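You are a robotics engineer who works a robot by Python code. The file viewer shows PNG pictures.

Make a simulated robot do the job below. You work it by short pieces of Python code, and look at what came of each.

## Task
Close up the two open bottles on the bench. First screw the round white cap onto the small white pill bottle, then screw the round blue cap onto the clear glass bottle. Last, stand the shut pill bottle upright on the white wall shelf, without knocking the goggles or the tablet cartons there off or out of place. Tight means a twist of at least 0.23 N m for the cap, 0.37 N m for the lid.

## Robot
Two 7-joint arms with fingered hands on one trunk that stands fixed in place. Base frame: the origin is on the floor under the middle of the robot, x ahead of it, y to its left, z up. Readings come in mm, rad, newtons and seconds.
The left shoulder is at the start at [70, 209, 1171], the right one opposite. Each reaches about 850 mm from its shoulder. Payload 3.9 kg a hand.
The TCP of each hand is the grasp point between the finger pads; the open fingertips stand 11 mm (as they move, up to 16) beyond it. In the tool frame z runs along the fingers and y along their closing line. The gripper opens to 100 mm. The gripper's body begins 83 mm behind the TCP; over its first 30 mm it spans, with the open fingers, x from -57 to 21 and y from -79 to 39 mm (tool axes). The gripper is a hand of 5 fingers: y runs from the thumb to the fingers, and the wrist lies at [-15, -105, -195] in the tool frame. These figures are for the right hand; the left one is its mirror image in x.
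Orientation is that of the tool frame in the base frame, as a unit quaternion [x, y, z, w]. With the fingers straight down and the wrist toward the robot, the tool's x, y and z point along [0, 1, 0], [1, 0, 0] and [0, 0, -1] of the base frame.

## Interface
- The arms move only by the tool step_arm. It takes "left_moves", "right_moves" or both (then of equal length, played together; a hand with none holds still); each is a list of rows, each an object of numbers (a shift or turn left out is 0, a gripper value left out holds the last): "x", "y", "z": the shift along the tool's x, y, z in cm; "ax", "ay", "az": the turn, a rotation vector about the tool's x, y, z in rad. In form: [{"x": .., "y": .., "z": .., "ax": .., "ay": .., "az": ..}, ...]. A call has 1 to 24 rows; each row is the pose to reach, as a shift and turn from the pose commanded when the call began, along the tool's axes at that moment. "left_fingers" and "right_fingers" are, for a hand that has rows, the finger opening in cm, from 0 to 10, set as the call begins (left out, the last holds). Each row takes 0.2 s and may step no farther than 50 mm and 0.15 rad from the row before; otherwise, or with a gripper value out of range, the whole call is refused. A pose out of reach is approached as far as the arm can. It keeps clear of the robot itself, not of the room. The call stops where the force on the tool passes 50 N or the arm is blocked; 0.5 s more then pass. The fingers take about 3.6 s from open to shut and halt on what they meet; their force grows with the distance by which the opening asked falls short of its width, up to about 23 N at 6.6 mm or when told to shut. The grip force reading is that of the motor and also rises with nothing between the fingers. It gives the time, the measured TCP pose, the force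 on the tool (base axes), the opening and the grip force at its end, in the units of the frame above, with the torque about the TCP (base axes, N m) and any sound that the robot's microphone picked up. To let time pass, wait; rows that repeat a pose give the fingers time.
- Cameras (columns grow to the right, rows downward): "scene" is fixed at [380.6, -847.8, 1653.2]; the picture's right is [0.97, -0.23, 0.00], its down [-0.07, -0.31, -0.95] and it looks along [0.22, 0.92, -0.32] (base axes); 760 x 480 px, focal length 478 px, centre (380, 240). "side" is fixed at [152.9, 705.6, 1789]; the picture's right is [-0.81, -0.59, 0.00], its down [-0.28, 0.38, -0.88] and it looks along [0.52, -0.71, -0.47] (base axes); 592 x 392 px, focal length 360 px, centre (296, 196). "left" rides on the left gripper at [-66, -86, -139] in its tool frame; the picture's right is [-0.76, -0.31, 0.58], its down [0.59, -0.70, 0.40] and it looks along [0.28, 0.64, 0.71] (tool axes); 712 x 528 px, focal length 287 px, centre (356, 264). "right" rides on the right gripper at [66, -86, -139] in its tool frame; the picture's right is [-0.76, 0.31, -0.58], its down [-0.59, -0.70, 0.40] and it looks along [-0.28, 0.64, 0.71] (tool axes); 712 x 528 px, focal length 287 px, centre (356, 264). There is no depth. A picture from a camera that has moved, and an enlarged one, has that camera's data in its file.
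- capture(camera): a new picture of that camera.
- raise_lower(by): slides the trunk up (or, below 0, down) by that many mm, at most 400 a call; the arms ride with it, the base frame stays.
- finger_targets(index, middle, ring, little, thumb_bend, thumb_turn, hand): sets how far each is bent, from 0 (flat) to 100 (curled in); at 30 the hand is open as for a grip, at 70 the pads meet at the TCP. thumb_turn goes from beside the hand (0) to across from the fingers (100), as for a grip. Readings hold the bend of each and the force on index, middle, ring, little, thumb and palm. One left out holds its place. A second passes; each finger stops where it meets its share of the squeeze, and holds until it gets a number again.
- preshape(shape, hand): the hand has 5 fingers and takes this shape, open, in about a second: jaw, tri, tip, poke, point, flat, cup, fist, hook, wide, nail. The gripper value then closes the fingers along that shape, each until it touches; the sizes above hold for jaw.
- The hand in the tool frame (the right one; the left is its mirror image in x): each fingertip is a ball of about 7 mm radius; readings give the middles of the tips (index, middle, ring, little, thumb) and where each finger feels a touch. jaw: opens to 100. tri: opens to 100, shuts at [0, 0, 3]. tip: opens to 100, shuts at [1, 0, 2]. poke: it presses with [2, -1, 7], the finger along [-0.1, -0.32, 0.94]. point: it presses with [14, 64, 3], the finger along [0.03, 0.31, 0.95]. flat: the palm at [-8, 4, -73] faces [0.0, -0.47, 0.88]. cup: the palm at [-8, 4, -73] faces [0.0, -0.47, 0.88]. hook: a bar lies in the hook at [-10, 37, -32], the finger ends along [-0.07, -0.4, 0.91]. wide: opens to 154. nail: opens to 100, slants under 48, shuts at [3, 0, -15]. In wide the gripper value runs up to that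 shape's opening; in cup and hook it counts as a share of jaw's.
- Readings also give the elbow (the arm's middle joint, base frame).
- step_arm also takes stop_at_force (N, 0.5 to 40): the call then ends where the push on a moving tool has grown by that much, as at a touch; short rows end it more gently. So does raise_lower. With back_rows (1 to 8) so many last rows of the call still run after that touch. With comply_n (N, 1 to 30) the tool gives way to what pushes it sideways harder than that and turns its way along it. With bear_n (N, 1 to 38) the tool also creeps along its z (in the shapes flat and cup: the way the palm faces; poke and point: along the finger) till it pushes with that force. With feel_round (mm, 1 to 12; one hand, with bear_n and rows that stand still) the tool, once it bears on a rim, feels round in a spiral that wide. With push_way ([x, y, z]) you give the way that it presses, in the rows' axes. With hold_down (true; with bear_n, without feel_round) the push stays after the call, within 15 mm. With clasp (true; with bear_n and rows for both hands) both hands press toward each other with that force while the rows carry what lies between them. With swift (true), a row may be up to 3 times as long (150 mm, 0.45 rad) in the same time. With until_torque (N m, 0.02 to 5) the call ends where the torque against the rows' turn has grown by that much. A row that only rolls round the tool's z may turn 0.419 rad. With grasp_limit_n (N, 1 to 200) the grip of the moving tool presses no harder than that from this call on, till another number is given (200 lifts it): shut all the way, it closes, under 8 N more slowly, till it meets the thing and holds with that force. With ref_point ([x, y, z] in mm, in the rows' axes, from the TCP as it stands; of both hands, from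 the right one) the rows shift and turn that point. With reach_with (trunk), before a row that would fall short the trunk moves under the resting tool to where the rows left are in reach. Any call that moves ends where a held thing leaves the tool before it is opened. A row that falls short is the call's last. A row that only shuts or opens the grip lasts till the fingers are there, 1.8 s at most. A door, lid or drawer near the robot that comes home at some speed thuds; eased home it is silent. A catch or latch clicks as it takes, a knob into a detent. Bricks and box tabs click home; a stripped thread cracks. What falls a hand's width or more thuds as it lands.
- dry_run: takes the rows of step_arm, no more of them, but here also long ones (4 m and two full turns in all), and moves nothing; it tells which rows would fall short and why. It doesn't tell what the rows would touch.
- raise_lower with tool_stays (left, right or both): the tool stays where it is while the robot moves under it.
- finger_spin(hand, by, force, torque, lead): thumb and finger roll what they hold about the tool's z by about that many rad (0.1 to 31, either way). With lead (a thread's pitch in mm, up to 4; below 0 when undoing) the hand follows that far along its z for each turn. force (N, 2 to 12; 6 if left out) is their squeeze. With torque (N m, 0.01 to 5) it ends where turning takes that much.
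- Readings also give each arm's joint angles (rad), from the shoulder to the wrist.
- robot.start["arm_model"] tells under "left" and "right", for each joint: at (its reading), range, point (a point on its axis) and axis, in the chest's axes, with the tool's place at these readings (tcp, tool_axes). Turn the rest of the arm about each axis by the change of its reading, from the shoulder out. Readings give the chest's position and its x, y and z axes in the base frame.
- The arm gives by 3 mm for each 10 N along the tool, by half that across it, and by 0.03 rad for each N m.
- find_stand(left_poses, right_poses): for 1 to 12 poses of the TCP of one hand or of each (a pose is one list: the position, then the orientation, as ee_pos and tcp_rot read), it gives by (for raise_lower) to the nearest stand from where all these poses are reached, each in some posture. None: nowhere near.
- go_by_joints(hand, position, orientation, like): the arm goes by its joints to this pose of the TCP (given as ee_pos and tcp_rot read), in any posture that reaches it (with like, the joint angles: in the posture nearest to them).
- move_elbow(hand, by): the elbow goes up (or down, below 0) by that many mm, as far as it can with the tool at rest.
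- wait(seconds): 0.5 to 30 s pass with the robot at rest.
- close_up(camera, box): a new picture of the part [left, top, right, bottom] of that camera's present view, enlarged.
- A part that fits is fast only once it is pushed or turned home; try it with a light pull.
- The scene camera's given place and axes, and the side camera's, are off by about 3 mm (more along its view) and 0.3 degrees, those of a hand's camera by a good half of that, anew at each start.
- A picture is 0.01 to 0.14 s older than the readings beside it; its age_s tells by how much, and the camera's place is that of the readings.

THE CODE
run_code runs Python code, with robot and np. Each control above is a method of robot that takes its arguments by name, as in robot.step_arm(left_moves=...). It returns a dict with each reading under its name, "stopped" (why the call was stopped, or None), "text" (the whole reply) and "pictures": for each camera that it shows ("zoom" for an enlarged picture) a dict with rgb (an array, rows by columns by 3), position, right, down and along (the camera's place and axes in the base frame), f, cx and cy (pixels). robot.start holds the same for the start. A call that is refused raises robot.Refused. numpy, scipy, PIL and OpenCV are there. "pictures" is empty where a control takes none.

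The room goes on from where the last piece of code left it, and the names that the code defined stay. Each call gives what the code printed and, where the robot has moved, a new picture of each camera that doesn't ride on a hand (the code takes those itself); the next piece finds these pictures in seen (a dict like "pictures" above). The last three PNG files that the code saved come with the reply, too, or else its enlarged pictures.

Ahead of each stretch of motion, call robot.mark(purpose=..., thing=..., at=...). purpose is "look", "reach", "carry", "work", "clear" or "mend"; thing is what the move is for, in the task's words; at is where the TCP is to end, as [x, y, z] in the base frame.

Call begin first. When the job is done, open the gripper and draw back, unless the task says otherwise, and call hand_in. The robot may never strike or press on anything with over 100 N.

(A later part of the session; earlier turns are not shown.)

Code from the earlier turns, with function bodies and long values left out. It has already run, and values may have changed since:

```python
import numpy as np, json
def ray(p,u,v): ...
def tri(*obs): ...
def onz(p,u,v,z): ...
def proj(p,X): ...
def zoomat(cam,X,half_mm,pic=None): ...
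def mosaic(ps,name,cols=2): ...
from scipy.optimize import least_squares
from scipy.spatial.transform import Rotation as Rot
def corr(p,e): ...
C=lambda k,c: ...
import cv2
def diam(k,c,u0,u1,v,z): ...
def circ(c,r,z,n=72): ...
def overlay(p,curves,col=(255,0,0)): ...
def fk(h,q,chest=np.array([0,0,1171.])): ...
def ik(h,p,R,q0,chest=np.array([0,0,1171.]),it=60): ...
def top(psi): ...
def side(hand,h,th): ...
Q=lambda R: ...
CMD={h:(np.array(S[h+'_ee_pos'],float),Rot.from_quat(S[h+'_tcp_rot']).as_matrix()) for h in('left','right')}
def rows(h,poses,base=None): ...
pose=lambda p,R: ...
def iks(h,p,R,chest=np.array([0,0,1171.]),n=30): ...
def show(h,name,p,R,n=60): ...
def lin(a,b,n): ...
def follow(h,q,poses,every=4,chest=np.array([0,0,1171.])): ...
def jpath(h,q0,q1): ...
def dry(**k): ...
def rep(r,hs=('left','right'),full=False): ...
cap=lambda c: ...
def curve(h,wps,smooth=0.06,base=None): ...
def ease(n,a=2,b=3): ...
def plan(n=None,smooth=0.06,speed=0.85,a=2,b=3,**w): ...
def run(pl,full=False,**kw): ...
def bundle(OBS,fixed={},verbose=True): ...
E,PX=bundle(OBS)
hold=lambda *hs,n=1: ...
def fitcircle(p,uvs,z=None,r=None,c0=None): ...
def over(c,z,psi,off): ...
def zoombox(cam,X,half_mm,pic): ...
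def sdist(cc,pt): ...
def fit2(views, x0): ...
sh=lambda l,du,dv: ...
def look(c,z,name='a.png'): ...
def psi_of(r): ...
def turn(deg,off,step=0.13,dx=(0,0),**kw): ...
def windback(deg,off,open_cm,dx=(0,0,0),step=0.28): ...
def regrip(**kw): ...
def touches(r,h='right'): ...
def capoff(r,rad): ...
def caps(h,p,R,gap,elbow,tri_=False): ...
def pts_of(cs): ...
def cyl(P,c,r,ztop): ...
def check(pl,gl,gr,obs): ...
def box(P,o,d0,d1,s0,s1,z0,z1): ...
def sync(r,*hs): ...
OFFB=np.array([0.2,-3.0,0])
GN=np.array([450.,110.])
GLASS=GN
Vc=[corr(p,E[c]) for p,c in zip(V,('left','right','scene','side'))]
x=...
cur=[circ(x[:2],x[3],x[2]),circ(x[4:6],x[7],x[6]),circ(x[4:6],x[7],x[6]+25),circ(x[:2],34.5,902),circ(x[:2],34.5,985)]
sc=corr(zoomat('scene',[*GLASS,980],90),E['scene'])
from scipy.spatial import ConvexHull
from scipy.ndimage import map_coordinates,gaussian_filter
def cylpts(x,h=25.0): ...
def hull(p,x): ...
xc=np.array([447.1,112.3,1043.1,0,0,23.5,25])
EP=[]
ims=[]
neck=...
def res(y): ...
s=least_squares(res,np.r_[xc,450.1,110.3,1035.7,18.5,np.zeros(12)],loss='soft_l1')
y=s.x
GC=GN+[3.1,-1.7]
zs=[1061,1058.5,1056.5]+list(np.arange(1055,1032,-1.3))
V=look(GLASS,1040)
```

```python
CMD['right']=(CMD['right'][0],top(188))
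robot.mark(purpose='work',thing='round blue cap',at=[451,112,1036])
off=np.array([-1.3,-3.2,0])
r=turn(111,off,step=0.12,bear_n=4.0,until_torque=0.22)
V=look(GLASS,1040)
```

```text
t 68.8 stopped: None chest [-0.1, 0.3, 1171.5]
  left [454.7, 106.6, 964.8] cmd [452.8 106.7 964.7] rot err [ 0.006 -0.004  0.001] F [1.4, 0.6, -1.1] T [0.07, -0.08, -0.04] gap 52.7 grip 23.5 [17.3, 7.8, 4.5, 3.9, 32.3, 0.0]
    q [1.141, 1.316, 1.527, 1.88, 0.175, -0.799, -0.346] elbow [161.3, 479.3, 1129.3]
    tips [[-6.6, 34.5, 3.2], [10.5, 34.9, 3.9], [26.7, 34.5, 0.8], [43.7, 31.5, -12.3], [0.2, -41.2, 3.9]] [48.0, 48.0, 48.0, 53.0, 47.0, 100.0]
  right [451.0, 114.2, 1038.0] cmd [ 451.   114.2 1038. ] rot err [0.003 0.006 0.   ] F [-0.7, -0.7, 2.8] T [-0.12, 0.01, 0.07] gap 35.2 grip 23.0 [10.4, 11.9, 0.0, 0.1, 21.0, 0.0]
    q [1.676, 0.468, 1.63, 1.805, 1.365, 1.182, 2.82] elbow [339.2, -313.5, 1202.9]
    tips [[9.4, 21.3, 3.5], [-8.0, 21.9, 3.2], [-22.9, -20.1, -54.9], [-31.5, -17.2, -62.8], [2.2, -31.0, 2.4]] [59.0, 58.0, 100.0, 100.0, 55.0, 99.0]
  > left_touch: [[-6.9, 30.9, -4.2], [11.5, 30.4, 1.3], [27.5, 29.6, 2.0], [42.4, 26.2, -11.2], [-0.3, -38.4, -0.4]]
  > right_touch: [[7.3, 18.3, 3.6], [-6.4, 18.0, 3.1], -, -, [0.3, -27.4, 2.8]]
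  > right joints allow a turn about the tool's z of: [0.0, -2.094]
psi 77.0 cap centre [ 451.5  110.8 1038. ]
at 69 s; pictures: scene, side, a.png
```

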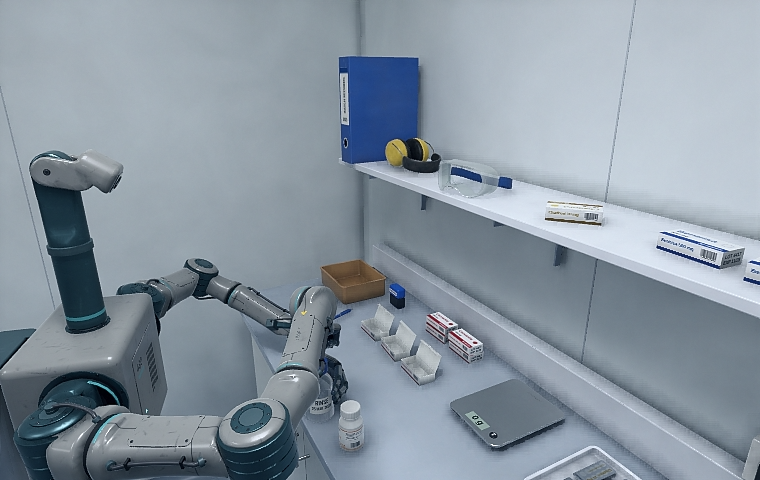

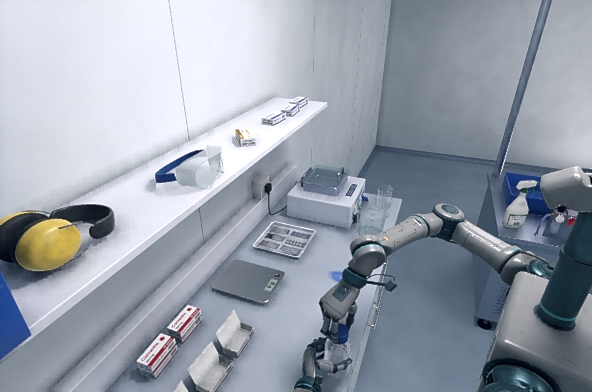

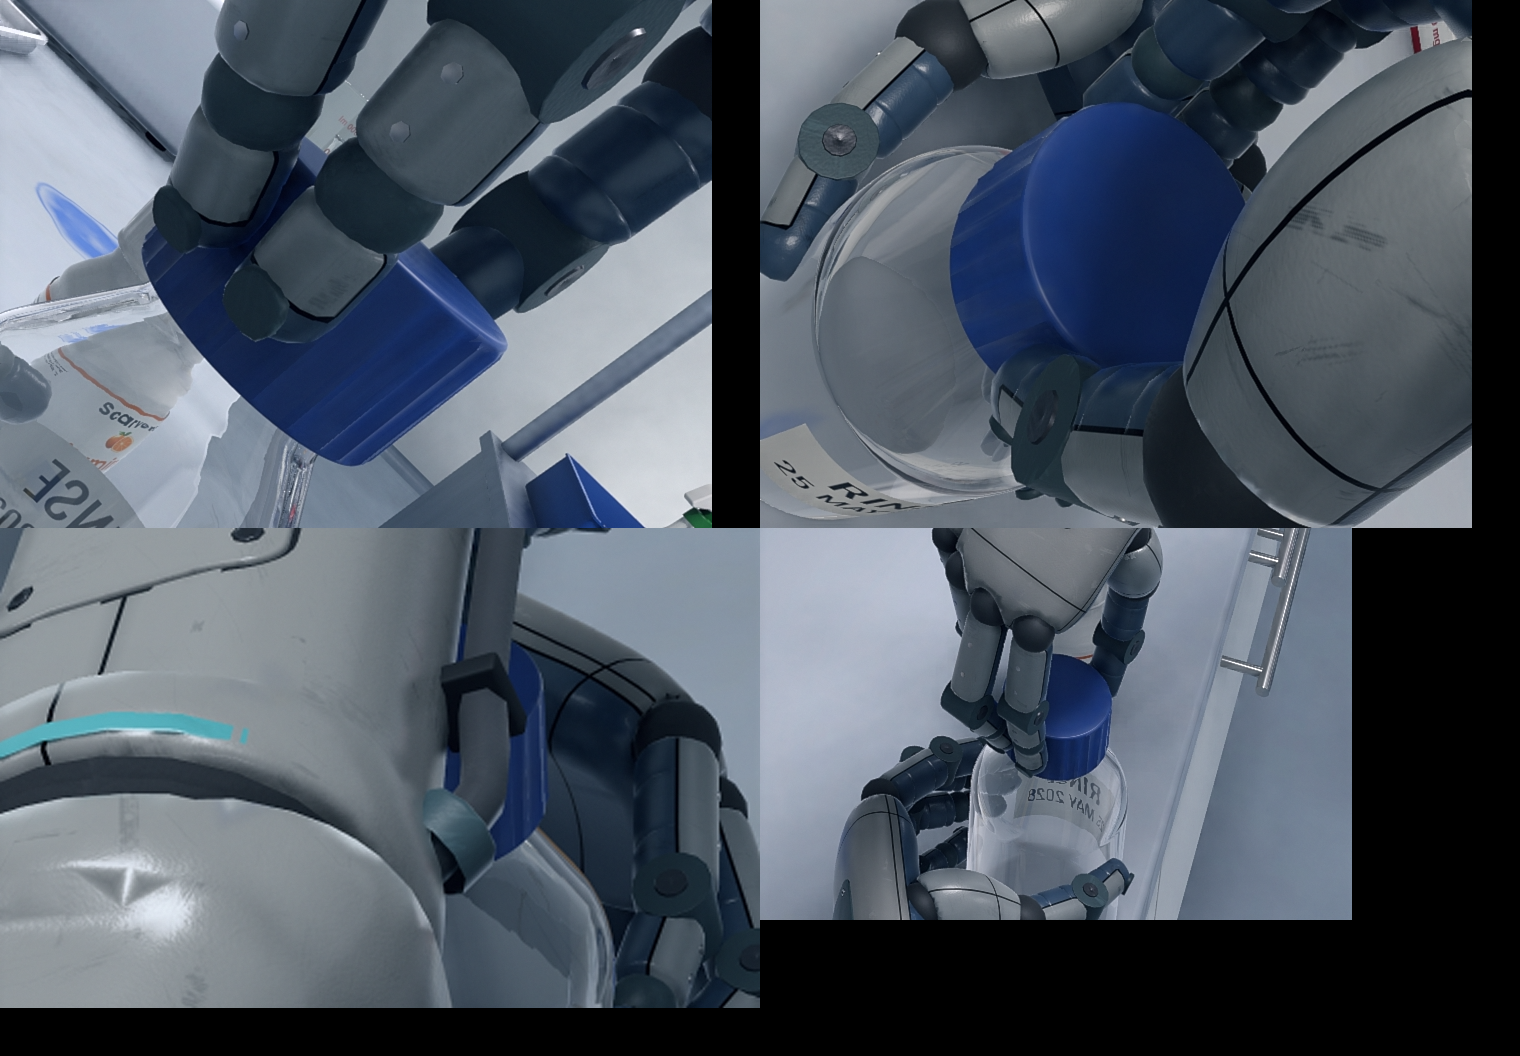

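```python
r=windback(110,np.array([0,-3.0,0]),5.8,(0,0,0.5))
if not r['stopped']:
    r=regrip();off=capoff(r,23.5);print(off)
    r=turn(110,off,step=0.11,bear_n=3.0,until_torque=0.22)
V=look(GLASS,1040)
```

```text
t 71.6 stopped: None chest [0.3, 0.1, 1171.5]
  left [455.0, 106.5, 964.7] cmd [452.8 106.7 964.7] rot err [0.004 0.002 0.003] F [-0.6, 0.3, -1.3] T [0.01, -0.03, 0.01] gap 52.8 grip 23.5 [17.5, 7.9, 4.2, 2.7, 32.1, 0.1]
    q [1.14, 1.316, 1.529, 1.881, 0.178, -0.798, -0.347] elbow [160.4, 480.4, 1131.4]
    tips [[-6.6, 34.5, 3.2], [10.5, 34.9, 3.9], [26.7, 34.5, 0.8], [42.6, 29.6, -11.9], [-1.7, -40.4, 4.4]] [48.0, 48.0, 48.0, 53.0, 47.0, 99.0]
  right [447.4, 110.2, 1036.4] cmd [ 447.4  110.2 1036.4] rot err [ 0.002  0.006 -0.   ] F [-0.4, 0.2, 0.5] T [-0.01, 0.01, 0.01] gap 58.3 grip 0.0 [0.0, 0.0, 0.0, 0.1, 0.0, 0.0]
    q [1.866, -0.202, 1.241, 0.827, 1.583, 2.477, -0.056] elbow [338.7, -121.6, 1244.9]
    tips [[8.5, 35.8, 4.2], [-9.2, 35.5, 4.1], [-22.9, -17.2, -41.2], [-32.3, -15.8, -49.0], [0.0, -36.3, 2.8]] [47.0, 47.0, 94.0, 96.0, 46.0, 100.0]
  > left_touch: [[-6.4, 30.9, -4.2], [11.0, 29.8, 1.8], [26.7, 29.7, 1.8], [42.4, 25.4, -10.6], [-1.0, -38.0, 0.8]]
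  > right joints allow a turn about the tool's z of: [1.92, -0.349]
psi 187.0
t 73.5 stopped: None chest [-0.0, 0.3, 1171.5]
  left [454.4, 106.4, 964.6] cmd [452.8 106.7 964.7] rot err [0.002 0.    0.003] F [0.6, -1.2, -0.3] T [0.02, -0.01, 0.04] gap 52.8 grip 23.1 [17.6, 8.1, 4.3, 2.2, 31.7, 0.0]
    q [1.14, 1.316, 1.529, 1.88, 0.176, -0.798, -0.347] elbow [160.4, 481.9, 1131.0]
    tips [[-6.6, 34.5, 3.2], [10.5, 34.9, 3.9], [26.7, 34.5, 0.8], [42.6, 29.6, -11.9], [-1.0, -40.7, 3.5]] [48.0, 48.0, 48.0, 53.0, 47.0, 99.0]
  right [447.4, 110.3, 1036.5] cmd [ 447.4  110.2 1036.4] rot err [-0.     0.003 -0.   ] F [0.1, 0.0, -0.2] T [-0.03, -0.04, -0.03] gap 34.2 grip 22.9 [11.2, 12.1, 0.1, 0.1, 22.8, 0.0]
    q [1.868, -0.202, 1.241, 0.831, 1.581, 2.473, -0.051] elbow [338.7, -121.6, 1244.9]
    tips [[9.5, 21.0, 3.2], [-8.5, 21.7, 3.0], [-23.0, -18.9, -47.9], [-30.7, -18.2, -57.9], [1.4, -31.8, 2.6]] [59.0, 58.0, 98.0, 100.0, 55.0, 100.0]
  > left_mean force: [0.2, 0.03, -0.92]
  > left_touch: [[-7.2, 31.4, -3.5], [11.3, 29.6, 1.7], [26.3, 30.6, 1.8], [42.1, 26.0, -11.8], [-1.1, -38.8, -0.4]]
  > right_mean force: [-0.28, 0.06, 0.36]
  > right_touch: [[7.2, 18.6, 4.0], [-7.8, 17.7, 4.5], -, -, [0.1, -26.7, 2.2]]
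  > right joints allow a turn about the tool's z of: [1.92, -0.349]
[ 0.56511435 -3.7777039   0.        ]
t 77.6 stopped: None chest [-0.1, 0.4, 1171.5]
  left [453.9, 106.3, 964.4] cmd [452.8 106.7 964.7] rot err [ 0.005 -0.004  0.   ] F [-0.3, -0.8, -1.5] T [0.03, -0.11, -0.05] gap 52.8 grip 23.3 [17.0, 8.3, 4.7, 3.0, 32.7, 0.0]
    q [1.14, 1.316, 1.529, 1.88, 0.176, -0.799, -0.347] elbow [160.4, 481.9, 1131.0]
    tips [[-6.6, 34.5, 3.2], [10.5, 34.9, 3.9], [26.7, 34.5, 0.8], [42.1, 31.2, -11.7], [-1.0, -40.7, 3.5]] [48.0, 48.0, 48.0, 53.0, 47.0, 99.0]
  right [453.1, 114.8, 1035.6] cmd [ 453.1  114.8 1035.6] rot err [-0.004  0.002 -0.   ] F [0.6, 0.1, 2.9] T [-0.11, 0.03, 0.05] gap 32.0 grip 22.5 [12.4, 13.2, 0.0, 0.1, 24.3, 0.0]
    q [1.693, 0.468, 1.604, 1.801, 1.384, 1.159, 2.822] elbow [338.9, -311.7, 1206.8]
    tips [[8.6, 21.1, 3.9], [-7.2, 22.3, 3.6], [-23.7, -19.2, -54.9], [-32.4, -17.0, -63.2], [0.6, -30.8, 3.4]] [58.0, 58.0, 100.0, 100.0, 55.0, 100.0]
  > left_touch: [[-7.1, 31.6, -4.1], [11.4, 30.0, 1.4], [26.8, 29.8, 1.4], [42.0, 25.4, -11.4], [-1.7, -37.7, 0.1]]
  > right_touch: [[7.8, 17.8, 4.2], [-7.3, 17.8, 4.1], -, -, [0.6, -26.8, 3.5]]
  > right joints allow a turn about the tool's z of: [0.0, -2.094]
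psi 76.8 cap centre [ 451.7  111.3 1035.6]
at 78 s; pictures: scene, side, a.png
```

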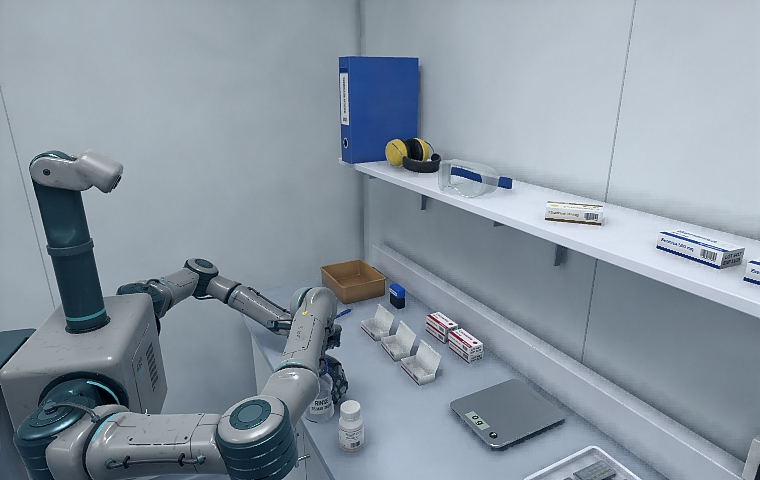

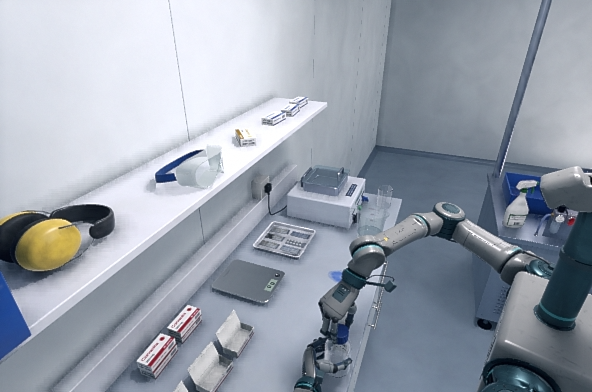

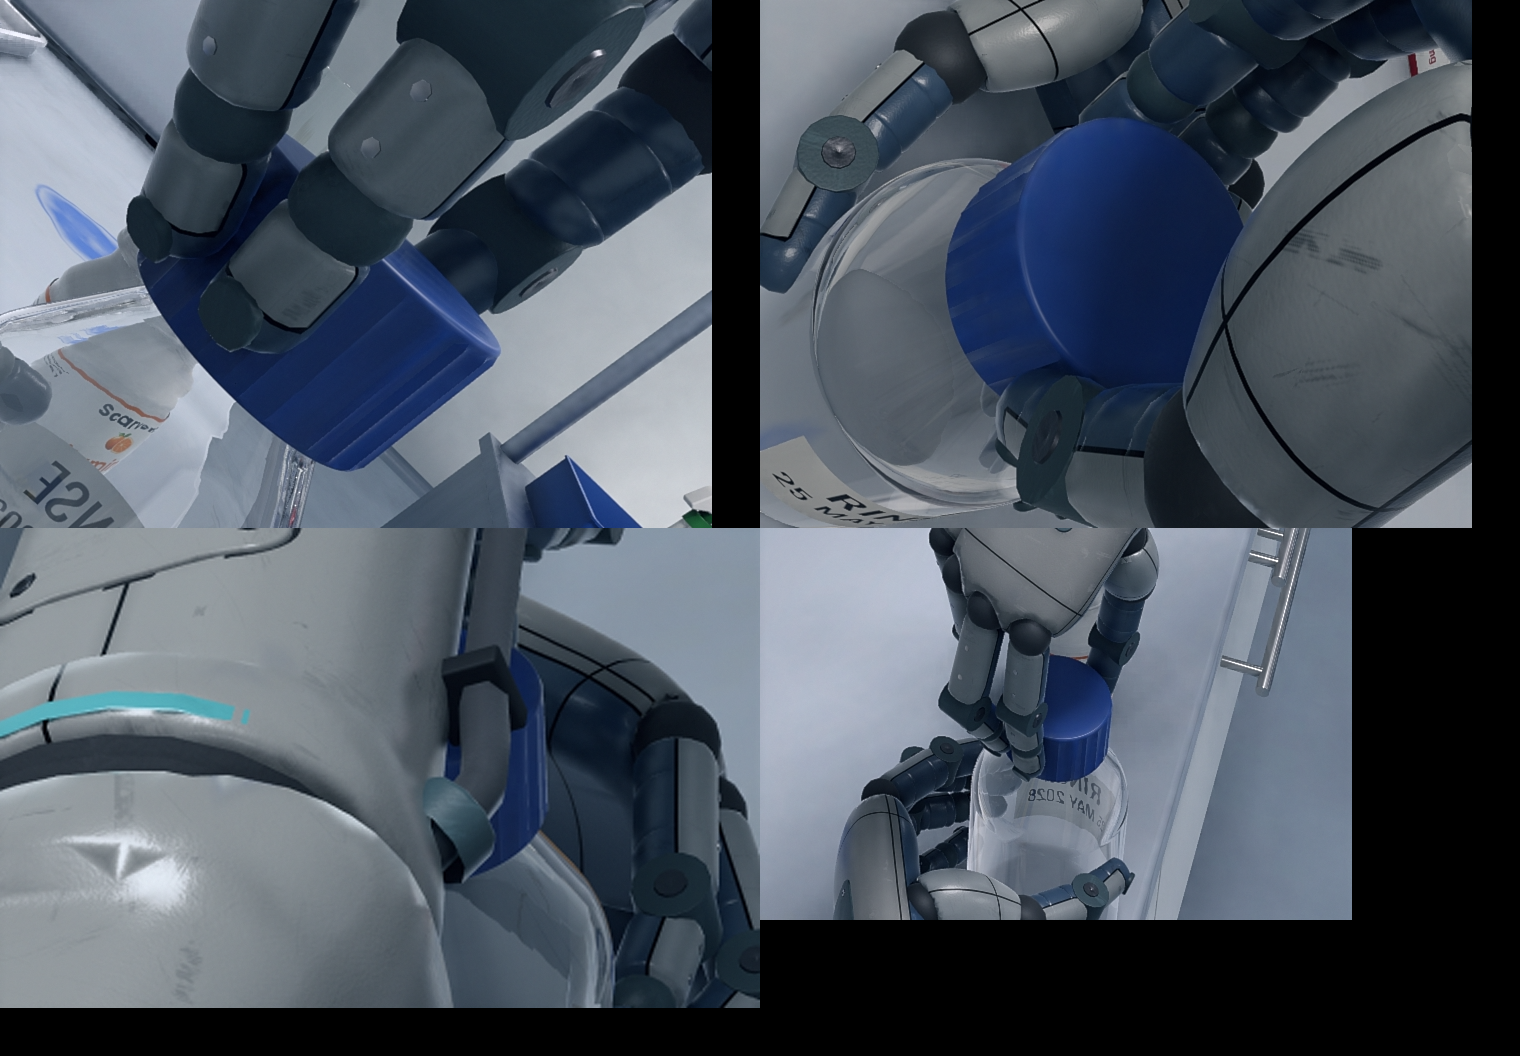

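```python
r=windback(110,np.array([0,-3.3,0]),5.8,(0,0,1.5))
if not r['stopped']:
    r=regrip();off=capoff(r,23.5);print(off)
    r=turn(110,off,step=0.10,bear_n=3.0,until_torque=0.3)
V=look(GLASS,1040)
```

```text
t 80.4 stopped: None chest [0.2, -0.1, 1171.5]
  left [454.4, 106.3, 964.5] cmd [452.8 106.7 964.7] rot err [ 0.005 -0.002  0.001] F [-0.7, 1.0, 0.0] T [0.05, -0.07, 0.01] gap 52.8 grip 22.8 [17.3, 8.3, 4.5, 2.7, 32.4, 0.0]
    q [1.14, 1.316, 1.529, 1.88, 0.176, -0.798, -0.347] elbow [162.3, 480.7, 1130.2]
    tips [[-6.6, 34.5, 3.2], [10.5, 34.9, 3.9], [26.7, 34.5, 0.8], [42.1, 31.2, -11.7], [-1.0, -40.7, 3.5]] [48.0, 48.0, 48.0, 53.0, 47.0, 99.0]
  right [449.8, 109.0, 1037.3] cmd [ 449.8  109.  1037.3] rot err [ 0.001  0.007 -0.   ] F [0.6, -0.2, -0.2] T [0.01, 0.0, 0.0] gap 59.5 grip 0.1 [0.0, 0.1, 0.0, 0.0, 0.0, 0.1]
    q [1.871, -0.208, 1.225, 0.82, 1.588, 2.484, -0.073] elbow [335.4, -117.2, 1243.6]
    tips [[9.8, 35.1, 4.7], [-8.8, 36.1, 4.1], [-22.9, -16.2, -40.9], [-32.7, -15.7, -48.4], [0.3, -37.0, 3.1]] [47.0, 47.0, 94.0, 96.0, 46.0, 100.0]
  > left_touch: [[-7.0, 30.7, -3.8], [11.5, 29.2, 1.3], [26.4, 29.7, 2.2], [41.3, 26.0, -10.8], [-1.4, -37.9, -0.1]]
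  > right joints allow a turn about the tool's z of: [1.92, -0.349]
psi 187.2
t 82.5 stopped: None chest [0.1, 0.3, 1171.5]
  left [454.7, 106.8, 964.7] cmd [452.8 106.7 964.7] rot err [ 0.005 -0.001  0.001] F [1.9, -1.0, 0.1] T [0.02, 0.04, -0.06] gap 52.7 grip 23.1 [18.0, 8.6, 4.4, 2.4, 30.9, 0.0]
    q [1.141, 1.316, 1.527, 1.878, 0.176, -0.801, -0.342] elbow [160.8, 482.1, 1128.9]
    tips [[-6.6, 34.5, 3.2], [10.5, 34.9, 3.9], [26.7, 34.5, 0.8], [42.1, 31.2, -11.7], [-1.0, -40.7, 3.5]] [48.0, 48.0, 48.0, 53.0, 47.0, 99.0]
  right [449.7, 109.0, 1037.0] cmd [ 449.8  109.  1037.3] rot err [-0.004  0.004 -0.002] F [-1.1, -0.2, -0.9] T [0.01, -0.02, 0.02] gap 35.7 grip 15.7 [8.6, 7.1, 0.0, 0.0, 14.2, 0.0]
    q [1.871, -0.208, 1.225, 0.824, 1.587, 2.482, -0.07] elbow [337.7, -121.3, 1244.2]
    tips [[9.3, 22.8, 3.6], [-9.3, 21.6, 3.8], [-22.2, -17.3, -48.5], [-32.2, -18.6, -57.4], [0.0, -32.1, 3.3]] [58.0, 58.0, 98.0, 100.0, 55.0, 100.0]
  > left_mean force: [0.77, -0.12, 0.15]
  > left_touch: [[-6.5, 31.0, -4.5], [11.2, 29.8, 1.7], [27.6, 29.3, 2.4], [41.5, 26.2, -10.1], [-0.5, -38.6, 0.6]]
  > right_mean force: [-0.81, -0.14, 0.21]
  > right_touch: [[6.8, 18.5, 4.4], [-8.0, 18.9, 4.0], -, -, [-0.5, -27.4, 2.4]]
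  > right joints allow a turn about the tool's z of: [1.92, -0.349]
[-0.13969955 -3.71006073  0.        ]
t 87.0 stopped: None chest [-0.2, 0.0, 1171.5]
  left [454.4, 106.3, 964.5] cmd [452.8 106.7 964.7] rot err [ 0.007  0.003 -0.   ] F [3.0, -0.8, -0.2] T [0.07, 0.12, -0.04] gap 52.7 grip 23.7 [18.1, 8.5, 3.9, 2.6, 30.2, 0.0]
    q [1.143, 1.314, 1.527, 1.878, 0.173, -0.801, -0.339] elbow [160.8, 482.1, 1128.9]
    tips [[-6.6, 34.5, 3.2], [10.5, 34.9, 3.9], [27.2, 35.1, 0.1], [43.1, 30.5, -12.0], [-1.0, -40.7, 3.5]] [48.0, 48.0, 48.0, 54.0, 47.0, 99.0]
  right [452.5, 113.4, 1034.3] cmd [ 452.5  113.4 1034.3] rot err [-0.001  0.006 -0.   ] F [-2.1, -0.4, 3.0] T [-0.17, 0.09, 0.05] gap 33.5 grip 23.3 [11.8, 9.0, 0.0, 0.0, 22.4, 0.0]
    q [1.707, 0.466, 1.587, 1.796, 1.41, 1.143, 2.815] elbow [339.9, -310.1, 1210.9]
    tips [[9.3, 22.8, 3.6], [-9.3, 21.6, 3.8], [-24.0, -19.7, -55.8], [-31.9, -17.0, -63.1], [0.3, -30.5, 3.1]] [58.0, 58.0, 100.0, 100.0, 55.0, 100.0]
  > left_touch: [[-7.3, 30.6, -3.8], [10.8, 30.4, 1.7], [26.3, 30.1, 1.1], [42.9, 25.7, -10.7], [-0.8, -37.6, 1.0]]
  > right_touch: [[8.3, 18.0, 3.5], [-9.0, 18.0, 4.1], -, -, [1.1, -27.3, 2.6]]
  > right joints allow a turn about the tool's z of: [0.0, -2.094]
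psi 77.3 cap centre [ 451.8  109.8 1034.3]
at 87 s; pictures: scene, side, a.png
```

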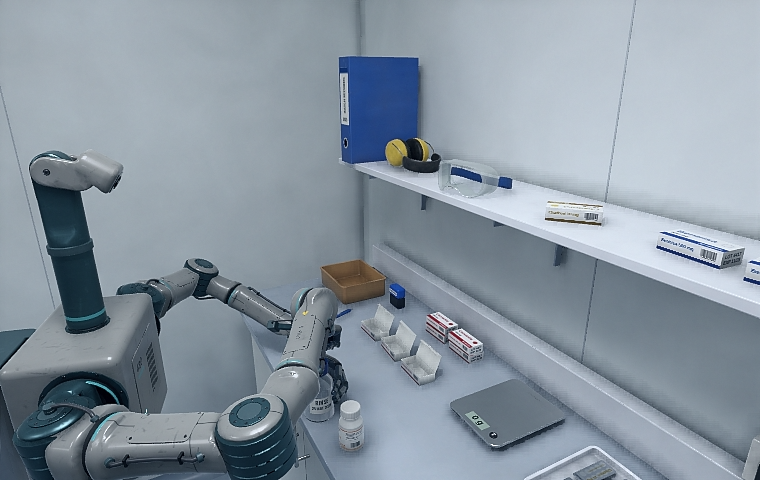

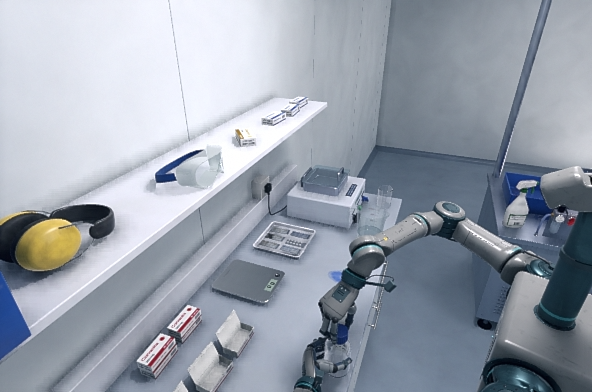

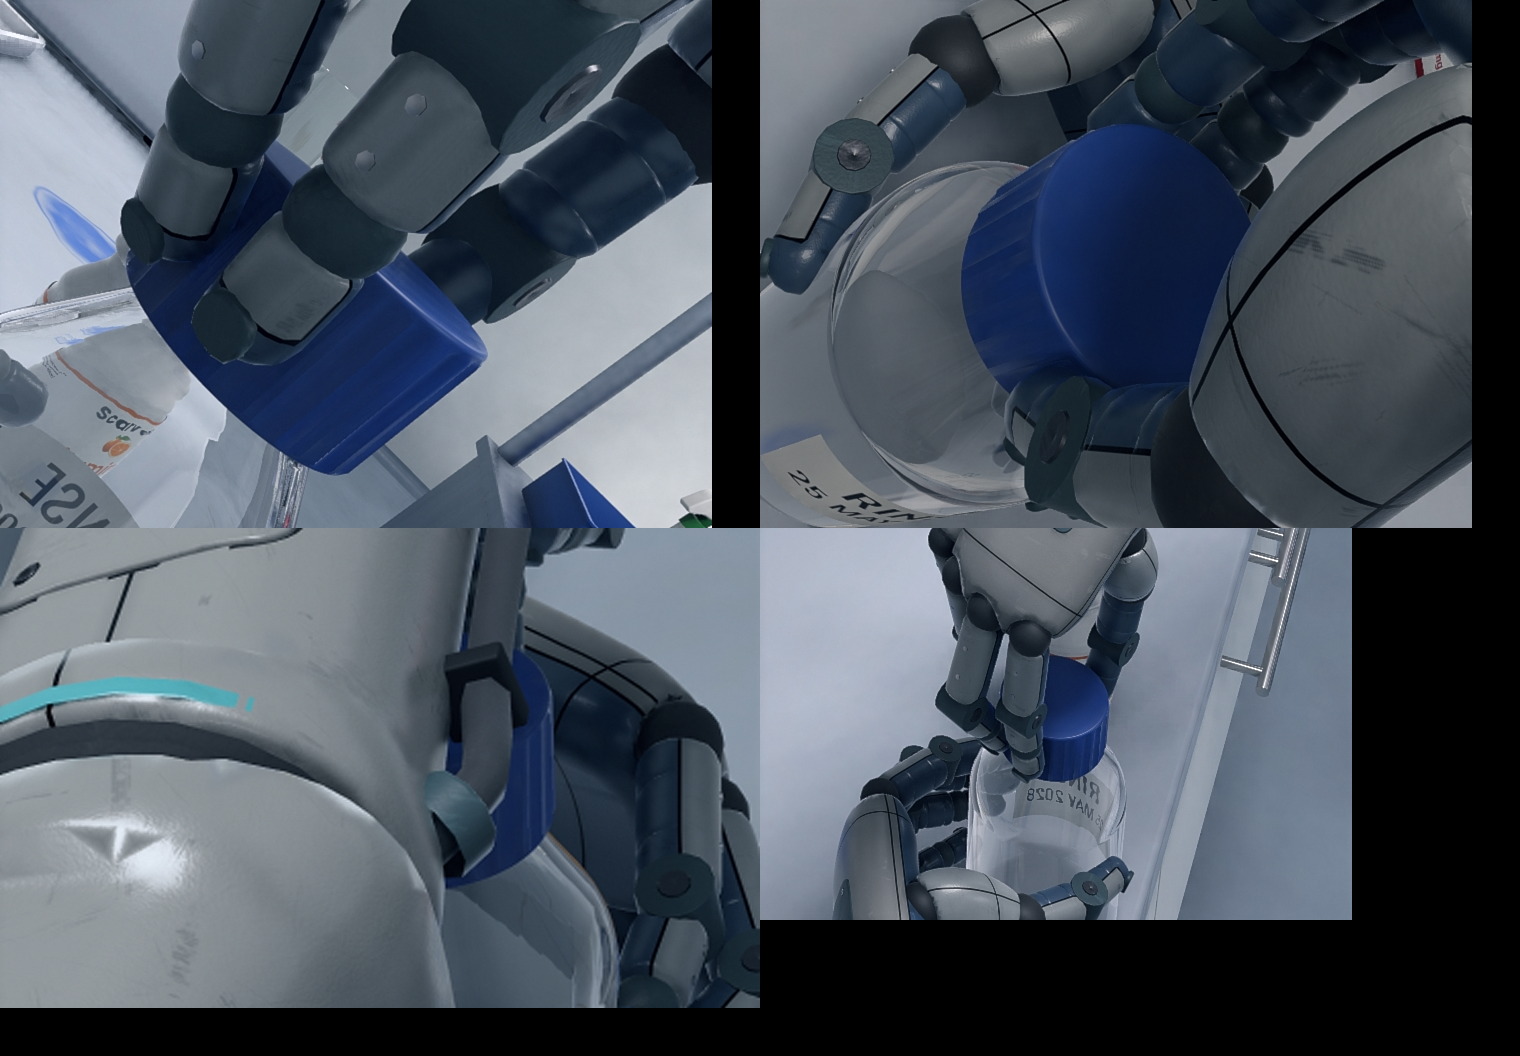

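```python
r=windback(110,np.array([0,-3.3,0]),5.8,(-0.8,0,1.5))
if not r['stopped']:
    r=regrip();off=capoff(r,23.5);print(off)
    r=turn(110,off,step=0.10,bear_n=3.0,until_torque=0.3)
V=look(GLASS,1040)
```

```text
t 90.7 stopped: None chest [0.3, 0.0, 1171.5]
  left [454.4, 106.3, 964.4] cmd [452.8 106.7 964.7] rot err [ 0.005 -0.001  0.001] F [0.4, -0.1, -0.5] T [0.05, -0.02, 0.01] gap 52.7 grip 23.0 [16.6, 8.3, 4.0, 3.4, 32.5, 0.0]
    q [1.14, 1.316, 1.529, 1.88, 0.178, -0.799, -0.347] elbow [160.1, 478.3, 1129.5]
    tips [[-6.5, 34.1, 4.1], [10.1, 33.8, 4.1], [27.2, 35.1, 0.1], [42.8, 30.9, -12.1], [-1.0, -40.7, 3.5]] [48.0, 48.0, 48.0, 54.0, 47.0, 99.0]
  right [448.7, 111.7, 1036.2] cmd [ 448.7  111.7 1036.2] rot err [ 0.004  0.004 -0.   ] F [0.8, 0.1, 0.0] T [0.0, 0.01, -0.03] gap 60.1 grip 0.0 [0.0, 0.2, 0.0, 0.1, 0.0, 0.1]
    q [1.869, -0.211, 1.227, 0.817, 1.599, 2.47, -0.056] elbow [336.7, -120.2, 1243.3]
    tips [[8.1, 36.2, 3.9], [-8.1, 35.7, 4.4], [-23.6, -16.4, -41.1], [-32.3, -15.8, -48.8], [-0.5, -36.5, 3.2]] [46.0, 47.0, 94.0, 96.0, 46.0, 100.0]
  > left_touch: [[-6.6, 30.5, -4.4], [10.1, 29.8, 2.5], [27.1, 29.4, 0.1], [41.9, 26.7, -10.6], [-0.5, -38.1, 0.6]]
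  > right joints allow a turn about the tool's z of: [1.92, -0.349]
psi 186.7
t 92.6 stopped: None chest [0.2, 0.4, 1171.5]
  left [454.1, 106.4, 964.3] cmd [452.8 106.7 964.7] rot err [ 0.004 -0.003 -0.001] F [-0.9, -0.7, -1.9] T [-0.01, -0.07, -0.06] gap 52.7 grip 22.6 [16.5, 8.4, 4.0, 3.3, 32.6, 0.0]
    q [1.14, 1.316, 1.529, 1.88, 0.178, -0.799, -0.349] elbow [159.9, 479.6, 1127.5]
    tips [[-7.0, 33.6, 4.8], [10.1, 33.8, 4.1], [27.2, 35.1, 0.1], [42.8, 30.9, -12.1], [-1.0, -40.7, 3.5]] [48.0, 48.0, 48.0, 54.0, 47.0, 99.0]
  right [448.7, 112.0, 1035.9] cmd [ 448.7  111.7 1036.2] rot err [-0.     0.003  0.003] F [0.6, 1.1, -0.6] T [-0.01, -0.03, 0.03] gap 34.0 grip 23.3 [6.2, 14.5, 0.1, 0.0, 21.1, 0.0]
    q [1.869, -0.213, 1.225, 0.817, 1.597, 2.471, -0.058] elbow [335.1, -118.3, 1243.4]
    tips [[7.3, 24.8, 4.0], [-8.6, 21.8, 4.8], [-23.3, -18.7, -48.8], [-31.2, -17.6, -56.7], [-0.2, -30.1, 2.7]] [56.0, 58.0, 98.0, 100.0, 55.0, 100.0]
  > left_mean force: [-0.31, 0.05, -0.74]
  > left_touch: [[-6.7, 31.3, -4.2], [11.2, 29.7, 2.5], [26.4, 29.8, 1.1], [42.6, 27.0, -10.4], [0.4, -37.7, -0.8]]
  > right_mean force: [0.2, 0.47, 0.19]
  > right_touch: [[7.2, 19.8, 4.2], [-8.6, 18.0, 3.8], -, -, [0.4, -25.0, 3.4]]
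  > right joints allow a turn about the tool's z of: [1.92, -0.349]
[ 0.92219385 -2.5510875   0.        ]
t 97.3 stopped: stopped in row 20 (right hand): the torque grew by the amount asked; the commanded pose is now the measured one chest [0.3, 0.1, 1171.5]
  left [452.8, 106.9, 963.6] cmd [452.8 106.7 964.7] rot err [ 0.002 -0.009 -0.02 ] F [-1.2, 0.9, -0.8] T [0.02, -0.15, -0.31] gap 52.8 grip 23.1 [16.0, 8.3, 3.4, 4.2, 32.2, 0.0]
    q [1.143, 1.309, 1.527, 1.868, 0.178, -0.827, -0.342] elbow [165.0, 477.7, 1127.1]
    tips [[-6.2, 34.3, 3.8], [11.1, 34.4, 3.5], [27.7, 35.1, -0.5], [42.3, 30.2, -12.2], [-1.0, -40.7, 3.5]] [48.0, 48.0, 48.0, 53.0, 47.0, 99.0]
  right [452.5, 112.4, 1034.2] cmd [ 452.5  112.4 1034.2] rot err [ 0.004 -0.     0.   ] F [2.4, -1.5, 0.4] T [-0.03, -0.04, 0.33] gap 32.5 grip 22.9 [7.3, 16.0, 0.0, 0.0, 23.9, 0.0]
    q [1.693, 0.454, 1.595, 1.744, 1.522, 1.168, 2.576] elbow [338.7, -309.0, 1203.9]
    tips [[8.8, 23.8, 3.8], [-6.8, 22.7, 5.0], [-22.8, -20.0, -54.4], [-32.2, -17.5, -63.0], [-1.4, -30.2, 2.7]] [57.0, 57.0, 100.0, 100.0, 58.0, 100.0]
  > left_touch: [[-7.1, 30.6, -3.0], [10.9, 30.3, 2.1], [28.3, 30.5, 0.6], [42.6, 25.9, -10.3], [-1.2, -38.7, 1.4]]
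  > right_touch: [[6.0, 19.6, 3.7], [-7.5, 19.1, 4.9], -, -, [-1.2, -25.6, 3.8]]
  > right joints allow a turn about the tool's z of: [0.175, -2.094]
  > stopped in row 20 (right hand): the torque grew by the amount asked; the commanded pose is now the measured one
psi 86.0 cap centre [ 451.4  109.9 1034.2]
at 97 s; pictures: scene, side, a.png
```

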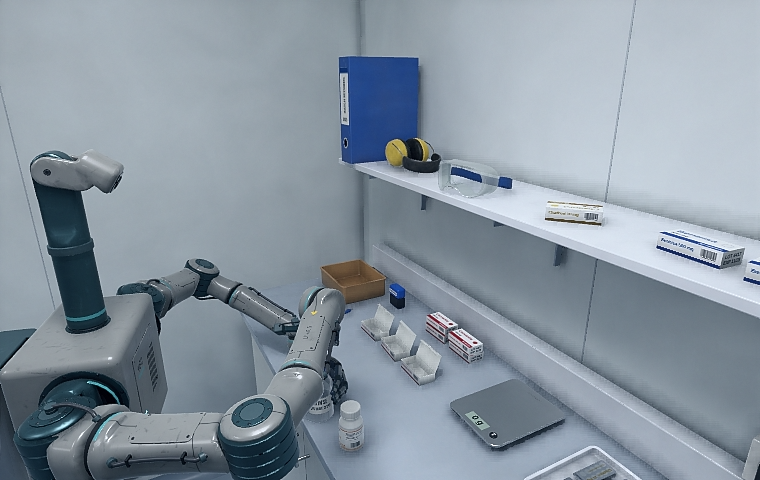

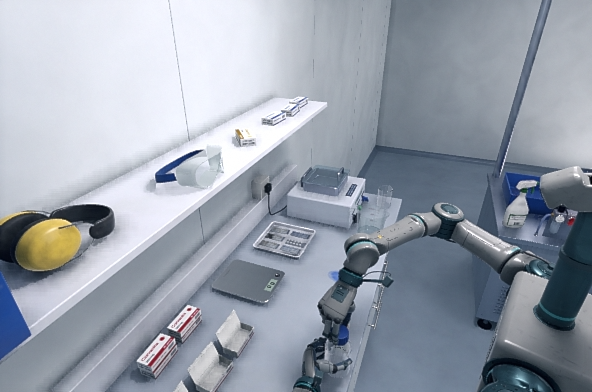

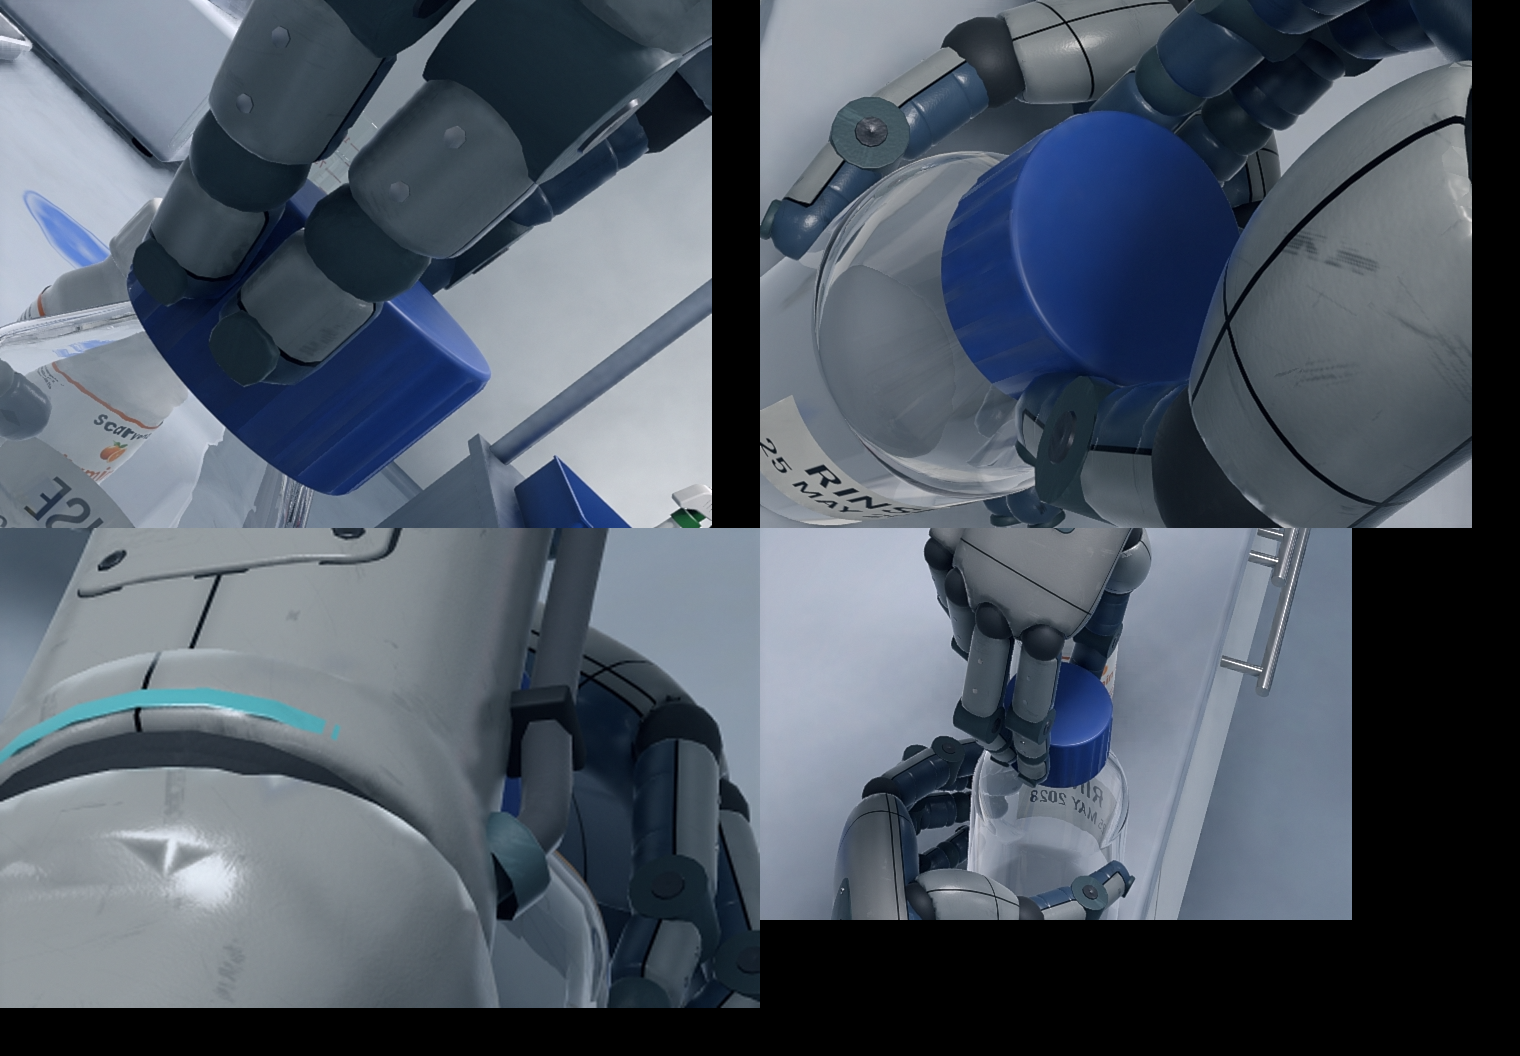

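```python
r=turn(16,np.array([0,-3.0,0.]),step=0.03,bear_n=3.0,until_torque=0.21)
V=look(GLASS,1040)
```

```text
t 100.0 stopped: stopped in row 7 (right hand): the torque grew by the amount asked; the commanded pose is now the measured one chest [0.1, 0.2, 1171.5]
  left [451.3, 107.3, 964.4] cmd [452.8 106.7 964.7] rot err [ 0.003 -0.013 -0.041] F [-2.1, 1.0, -1.0] T [-0.05, -0.13, -0.54] gap 52.8 grip 23.2 [16.2, 9.0, 4.1, 3.5, 31.7, 0.0]
    q [1.148, 1.3, 1.525, 1.854, 0.176, -0.857, -0.33] elbow [165.6, 476.5, 1124.9]
    tips [[-6.2, 34.3, 3.8], [12.2, 34.0, 4.5], [26.9, 34.5, 0.2], [42.3, 30.2, -12.2], [-1.0, -40.7, 3.5]] [48.0, 48.0, 48.0, 53.0, 47.0, 99.0]
  right [453.4, 111.8, 1033.8] cmd [ 453.4  111.8 1033.8] rot err [-0.002  0.     0.   ] F [2.0, -1.6, 1.1] T [-0.08, 0.0, 0.52] gap 32.8 grip 23.1 [9.0, 10.7, 0.1, 0.0, 23.7, 0.0]
    q [1.717, 0.469, 1.573, 1.794, 1.438, 1.131, 2.78] elbow [336.9, -312.3, 1208.9]
    tips [[7.8, 24.8, 4.1], [-12.1, 20.1, 3.7], [-22.8, -20.0, -54.4], [-32.2, -17.5, -63.0], [0.4, -29.8, 2.8]] [56.0, 59.0, 100.0, 100.0, 55.0, 99.0]
  > left_touch: [[-7.0, 30.6, -2.8], [11.5, 29.9, 1.5], [26.6, 30.1, 1.5], [42.0, 27.4, -10.8], [-0.1, -37.7, 1.0]]
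  > right_touch: [[6.7, 20.8, 4.1], [-9.1, 17.8, 4.3], -, -, [2.8, -26.1, 3.1]]
  > right joints allow a turn about the tool's z of: [0.0, -2.094]
  > stopped in row 7 (right hand): the torque grew by the amount asked; the commanded pose is now the measured one
psi 78.6 cap centre [ 452.8  108.9 1033.8]
at 100 s; pictures: scene, side, a.png
```

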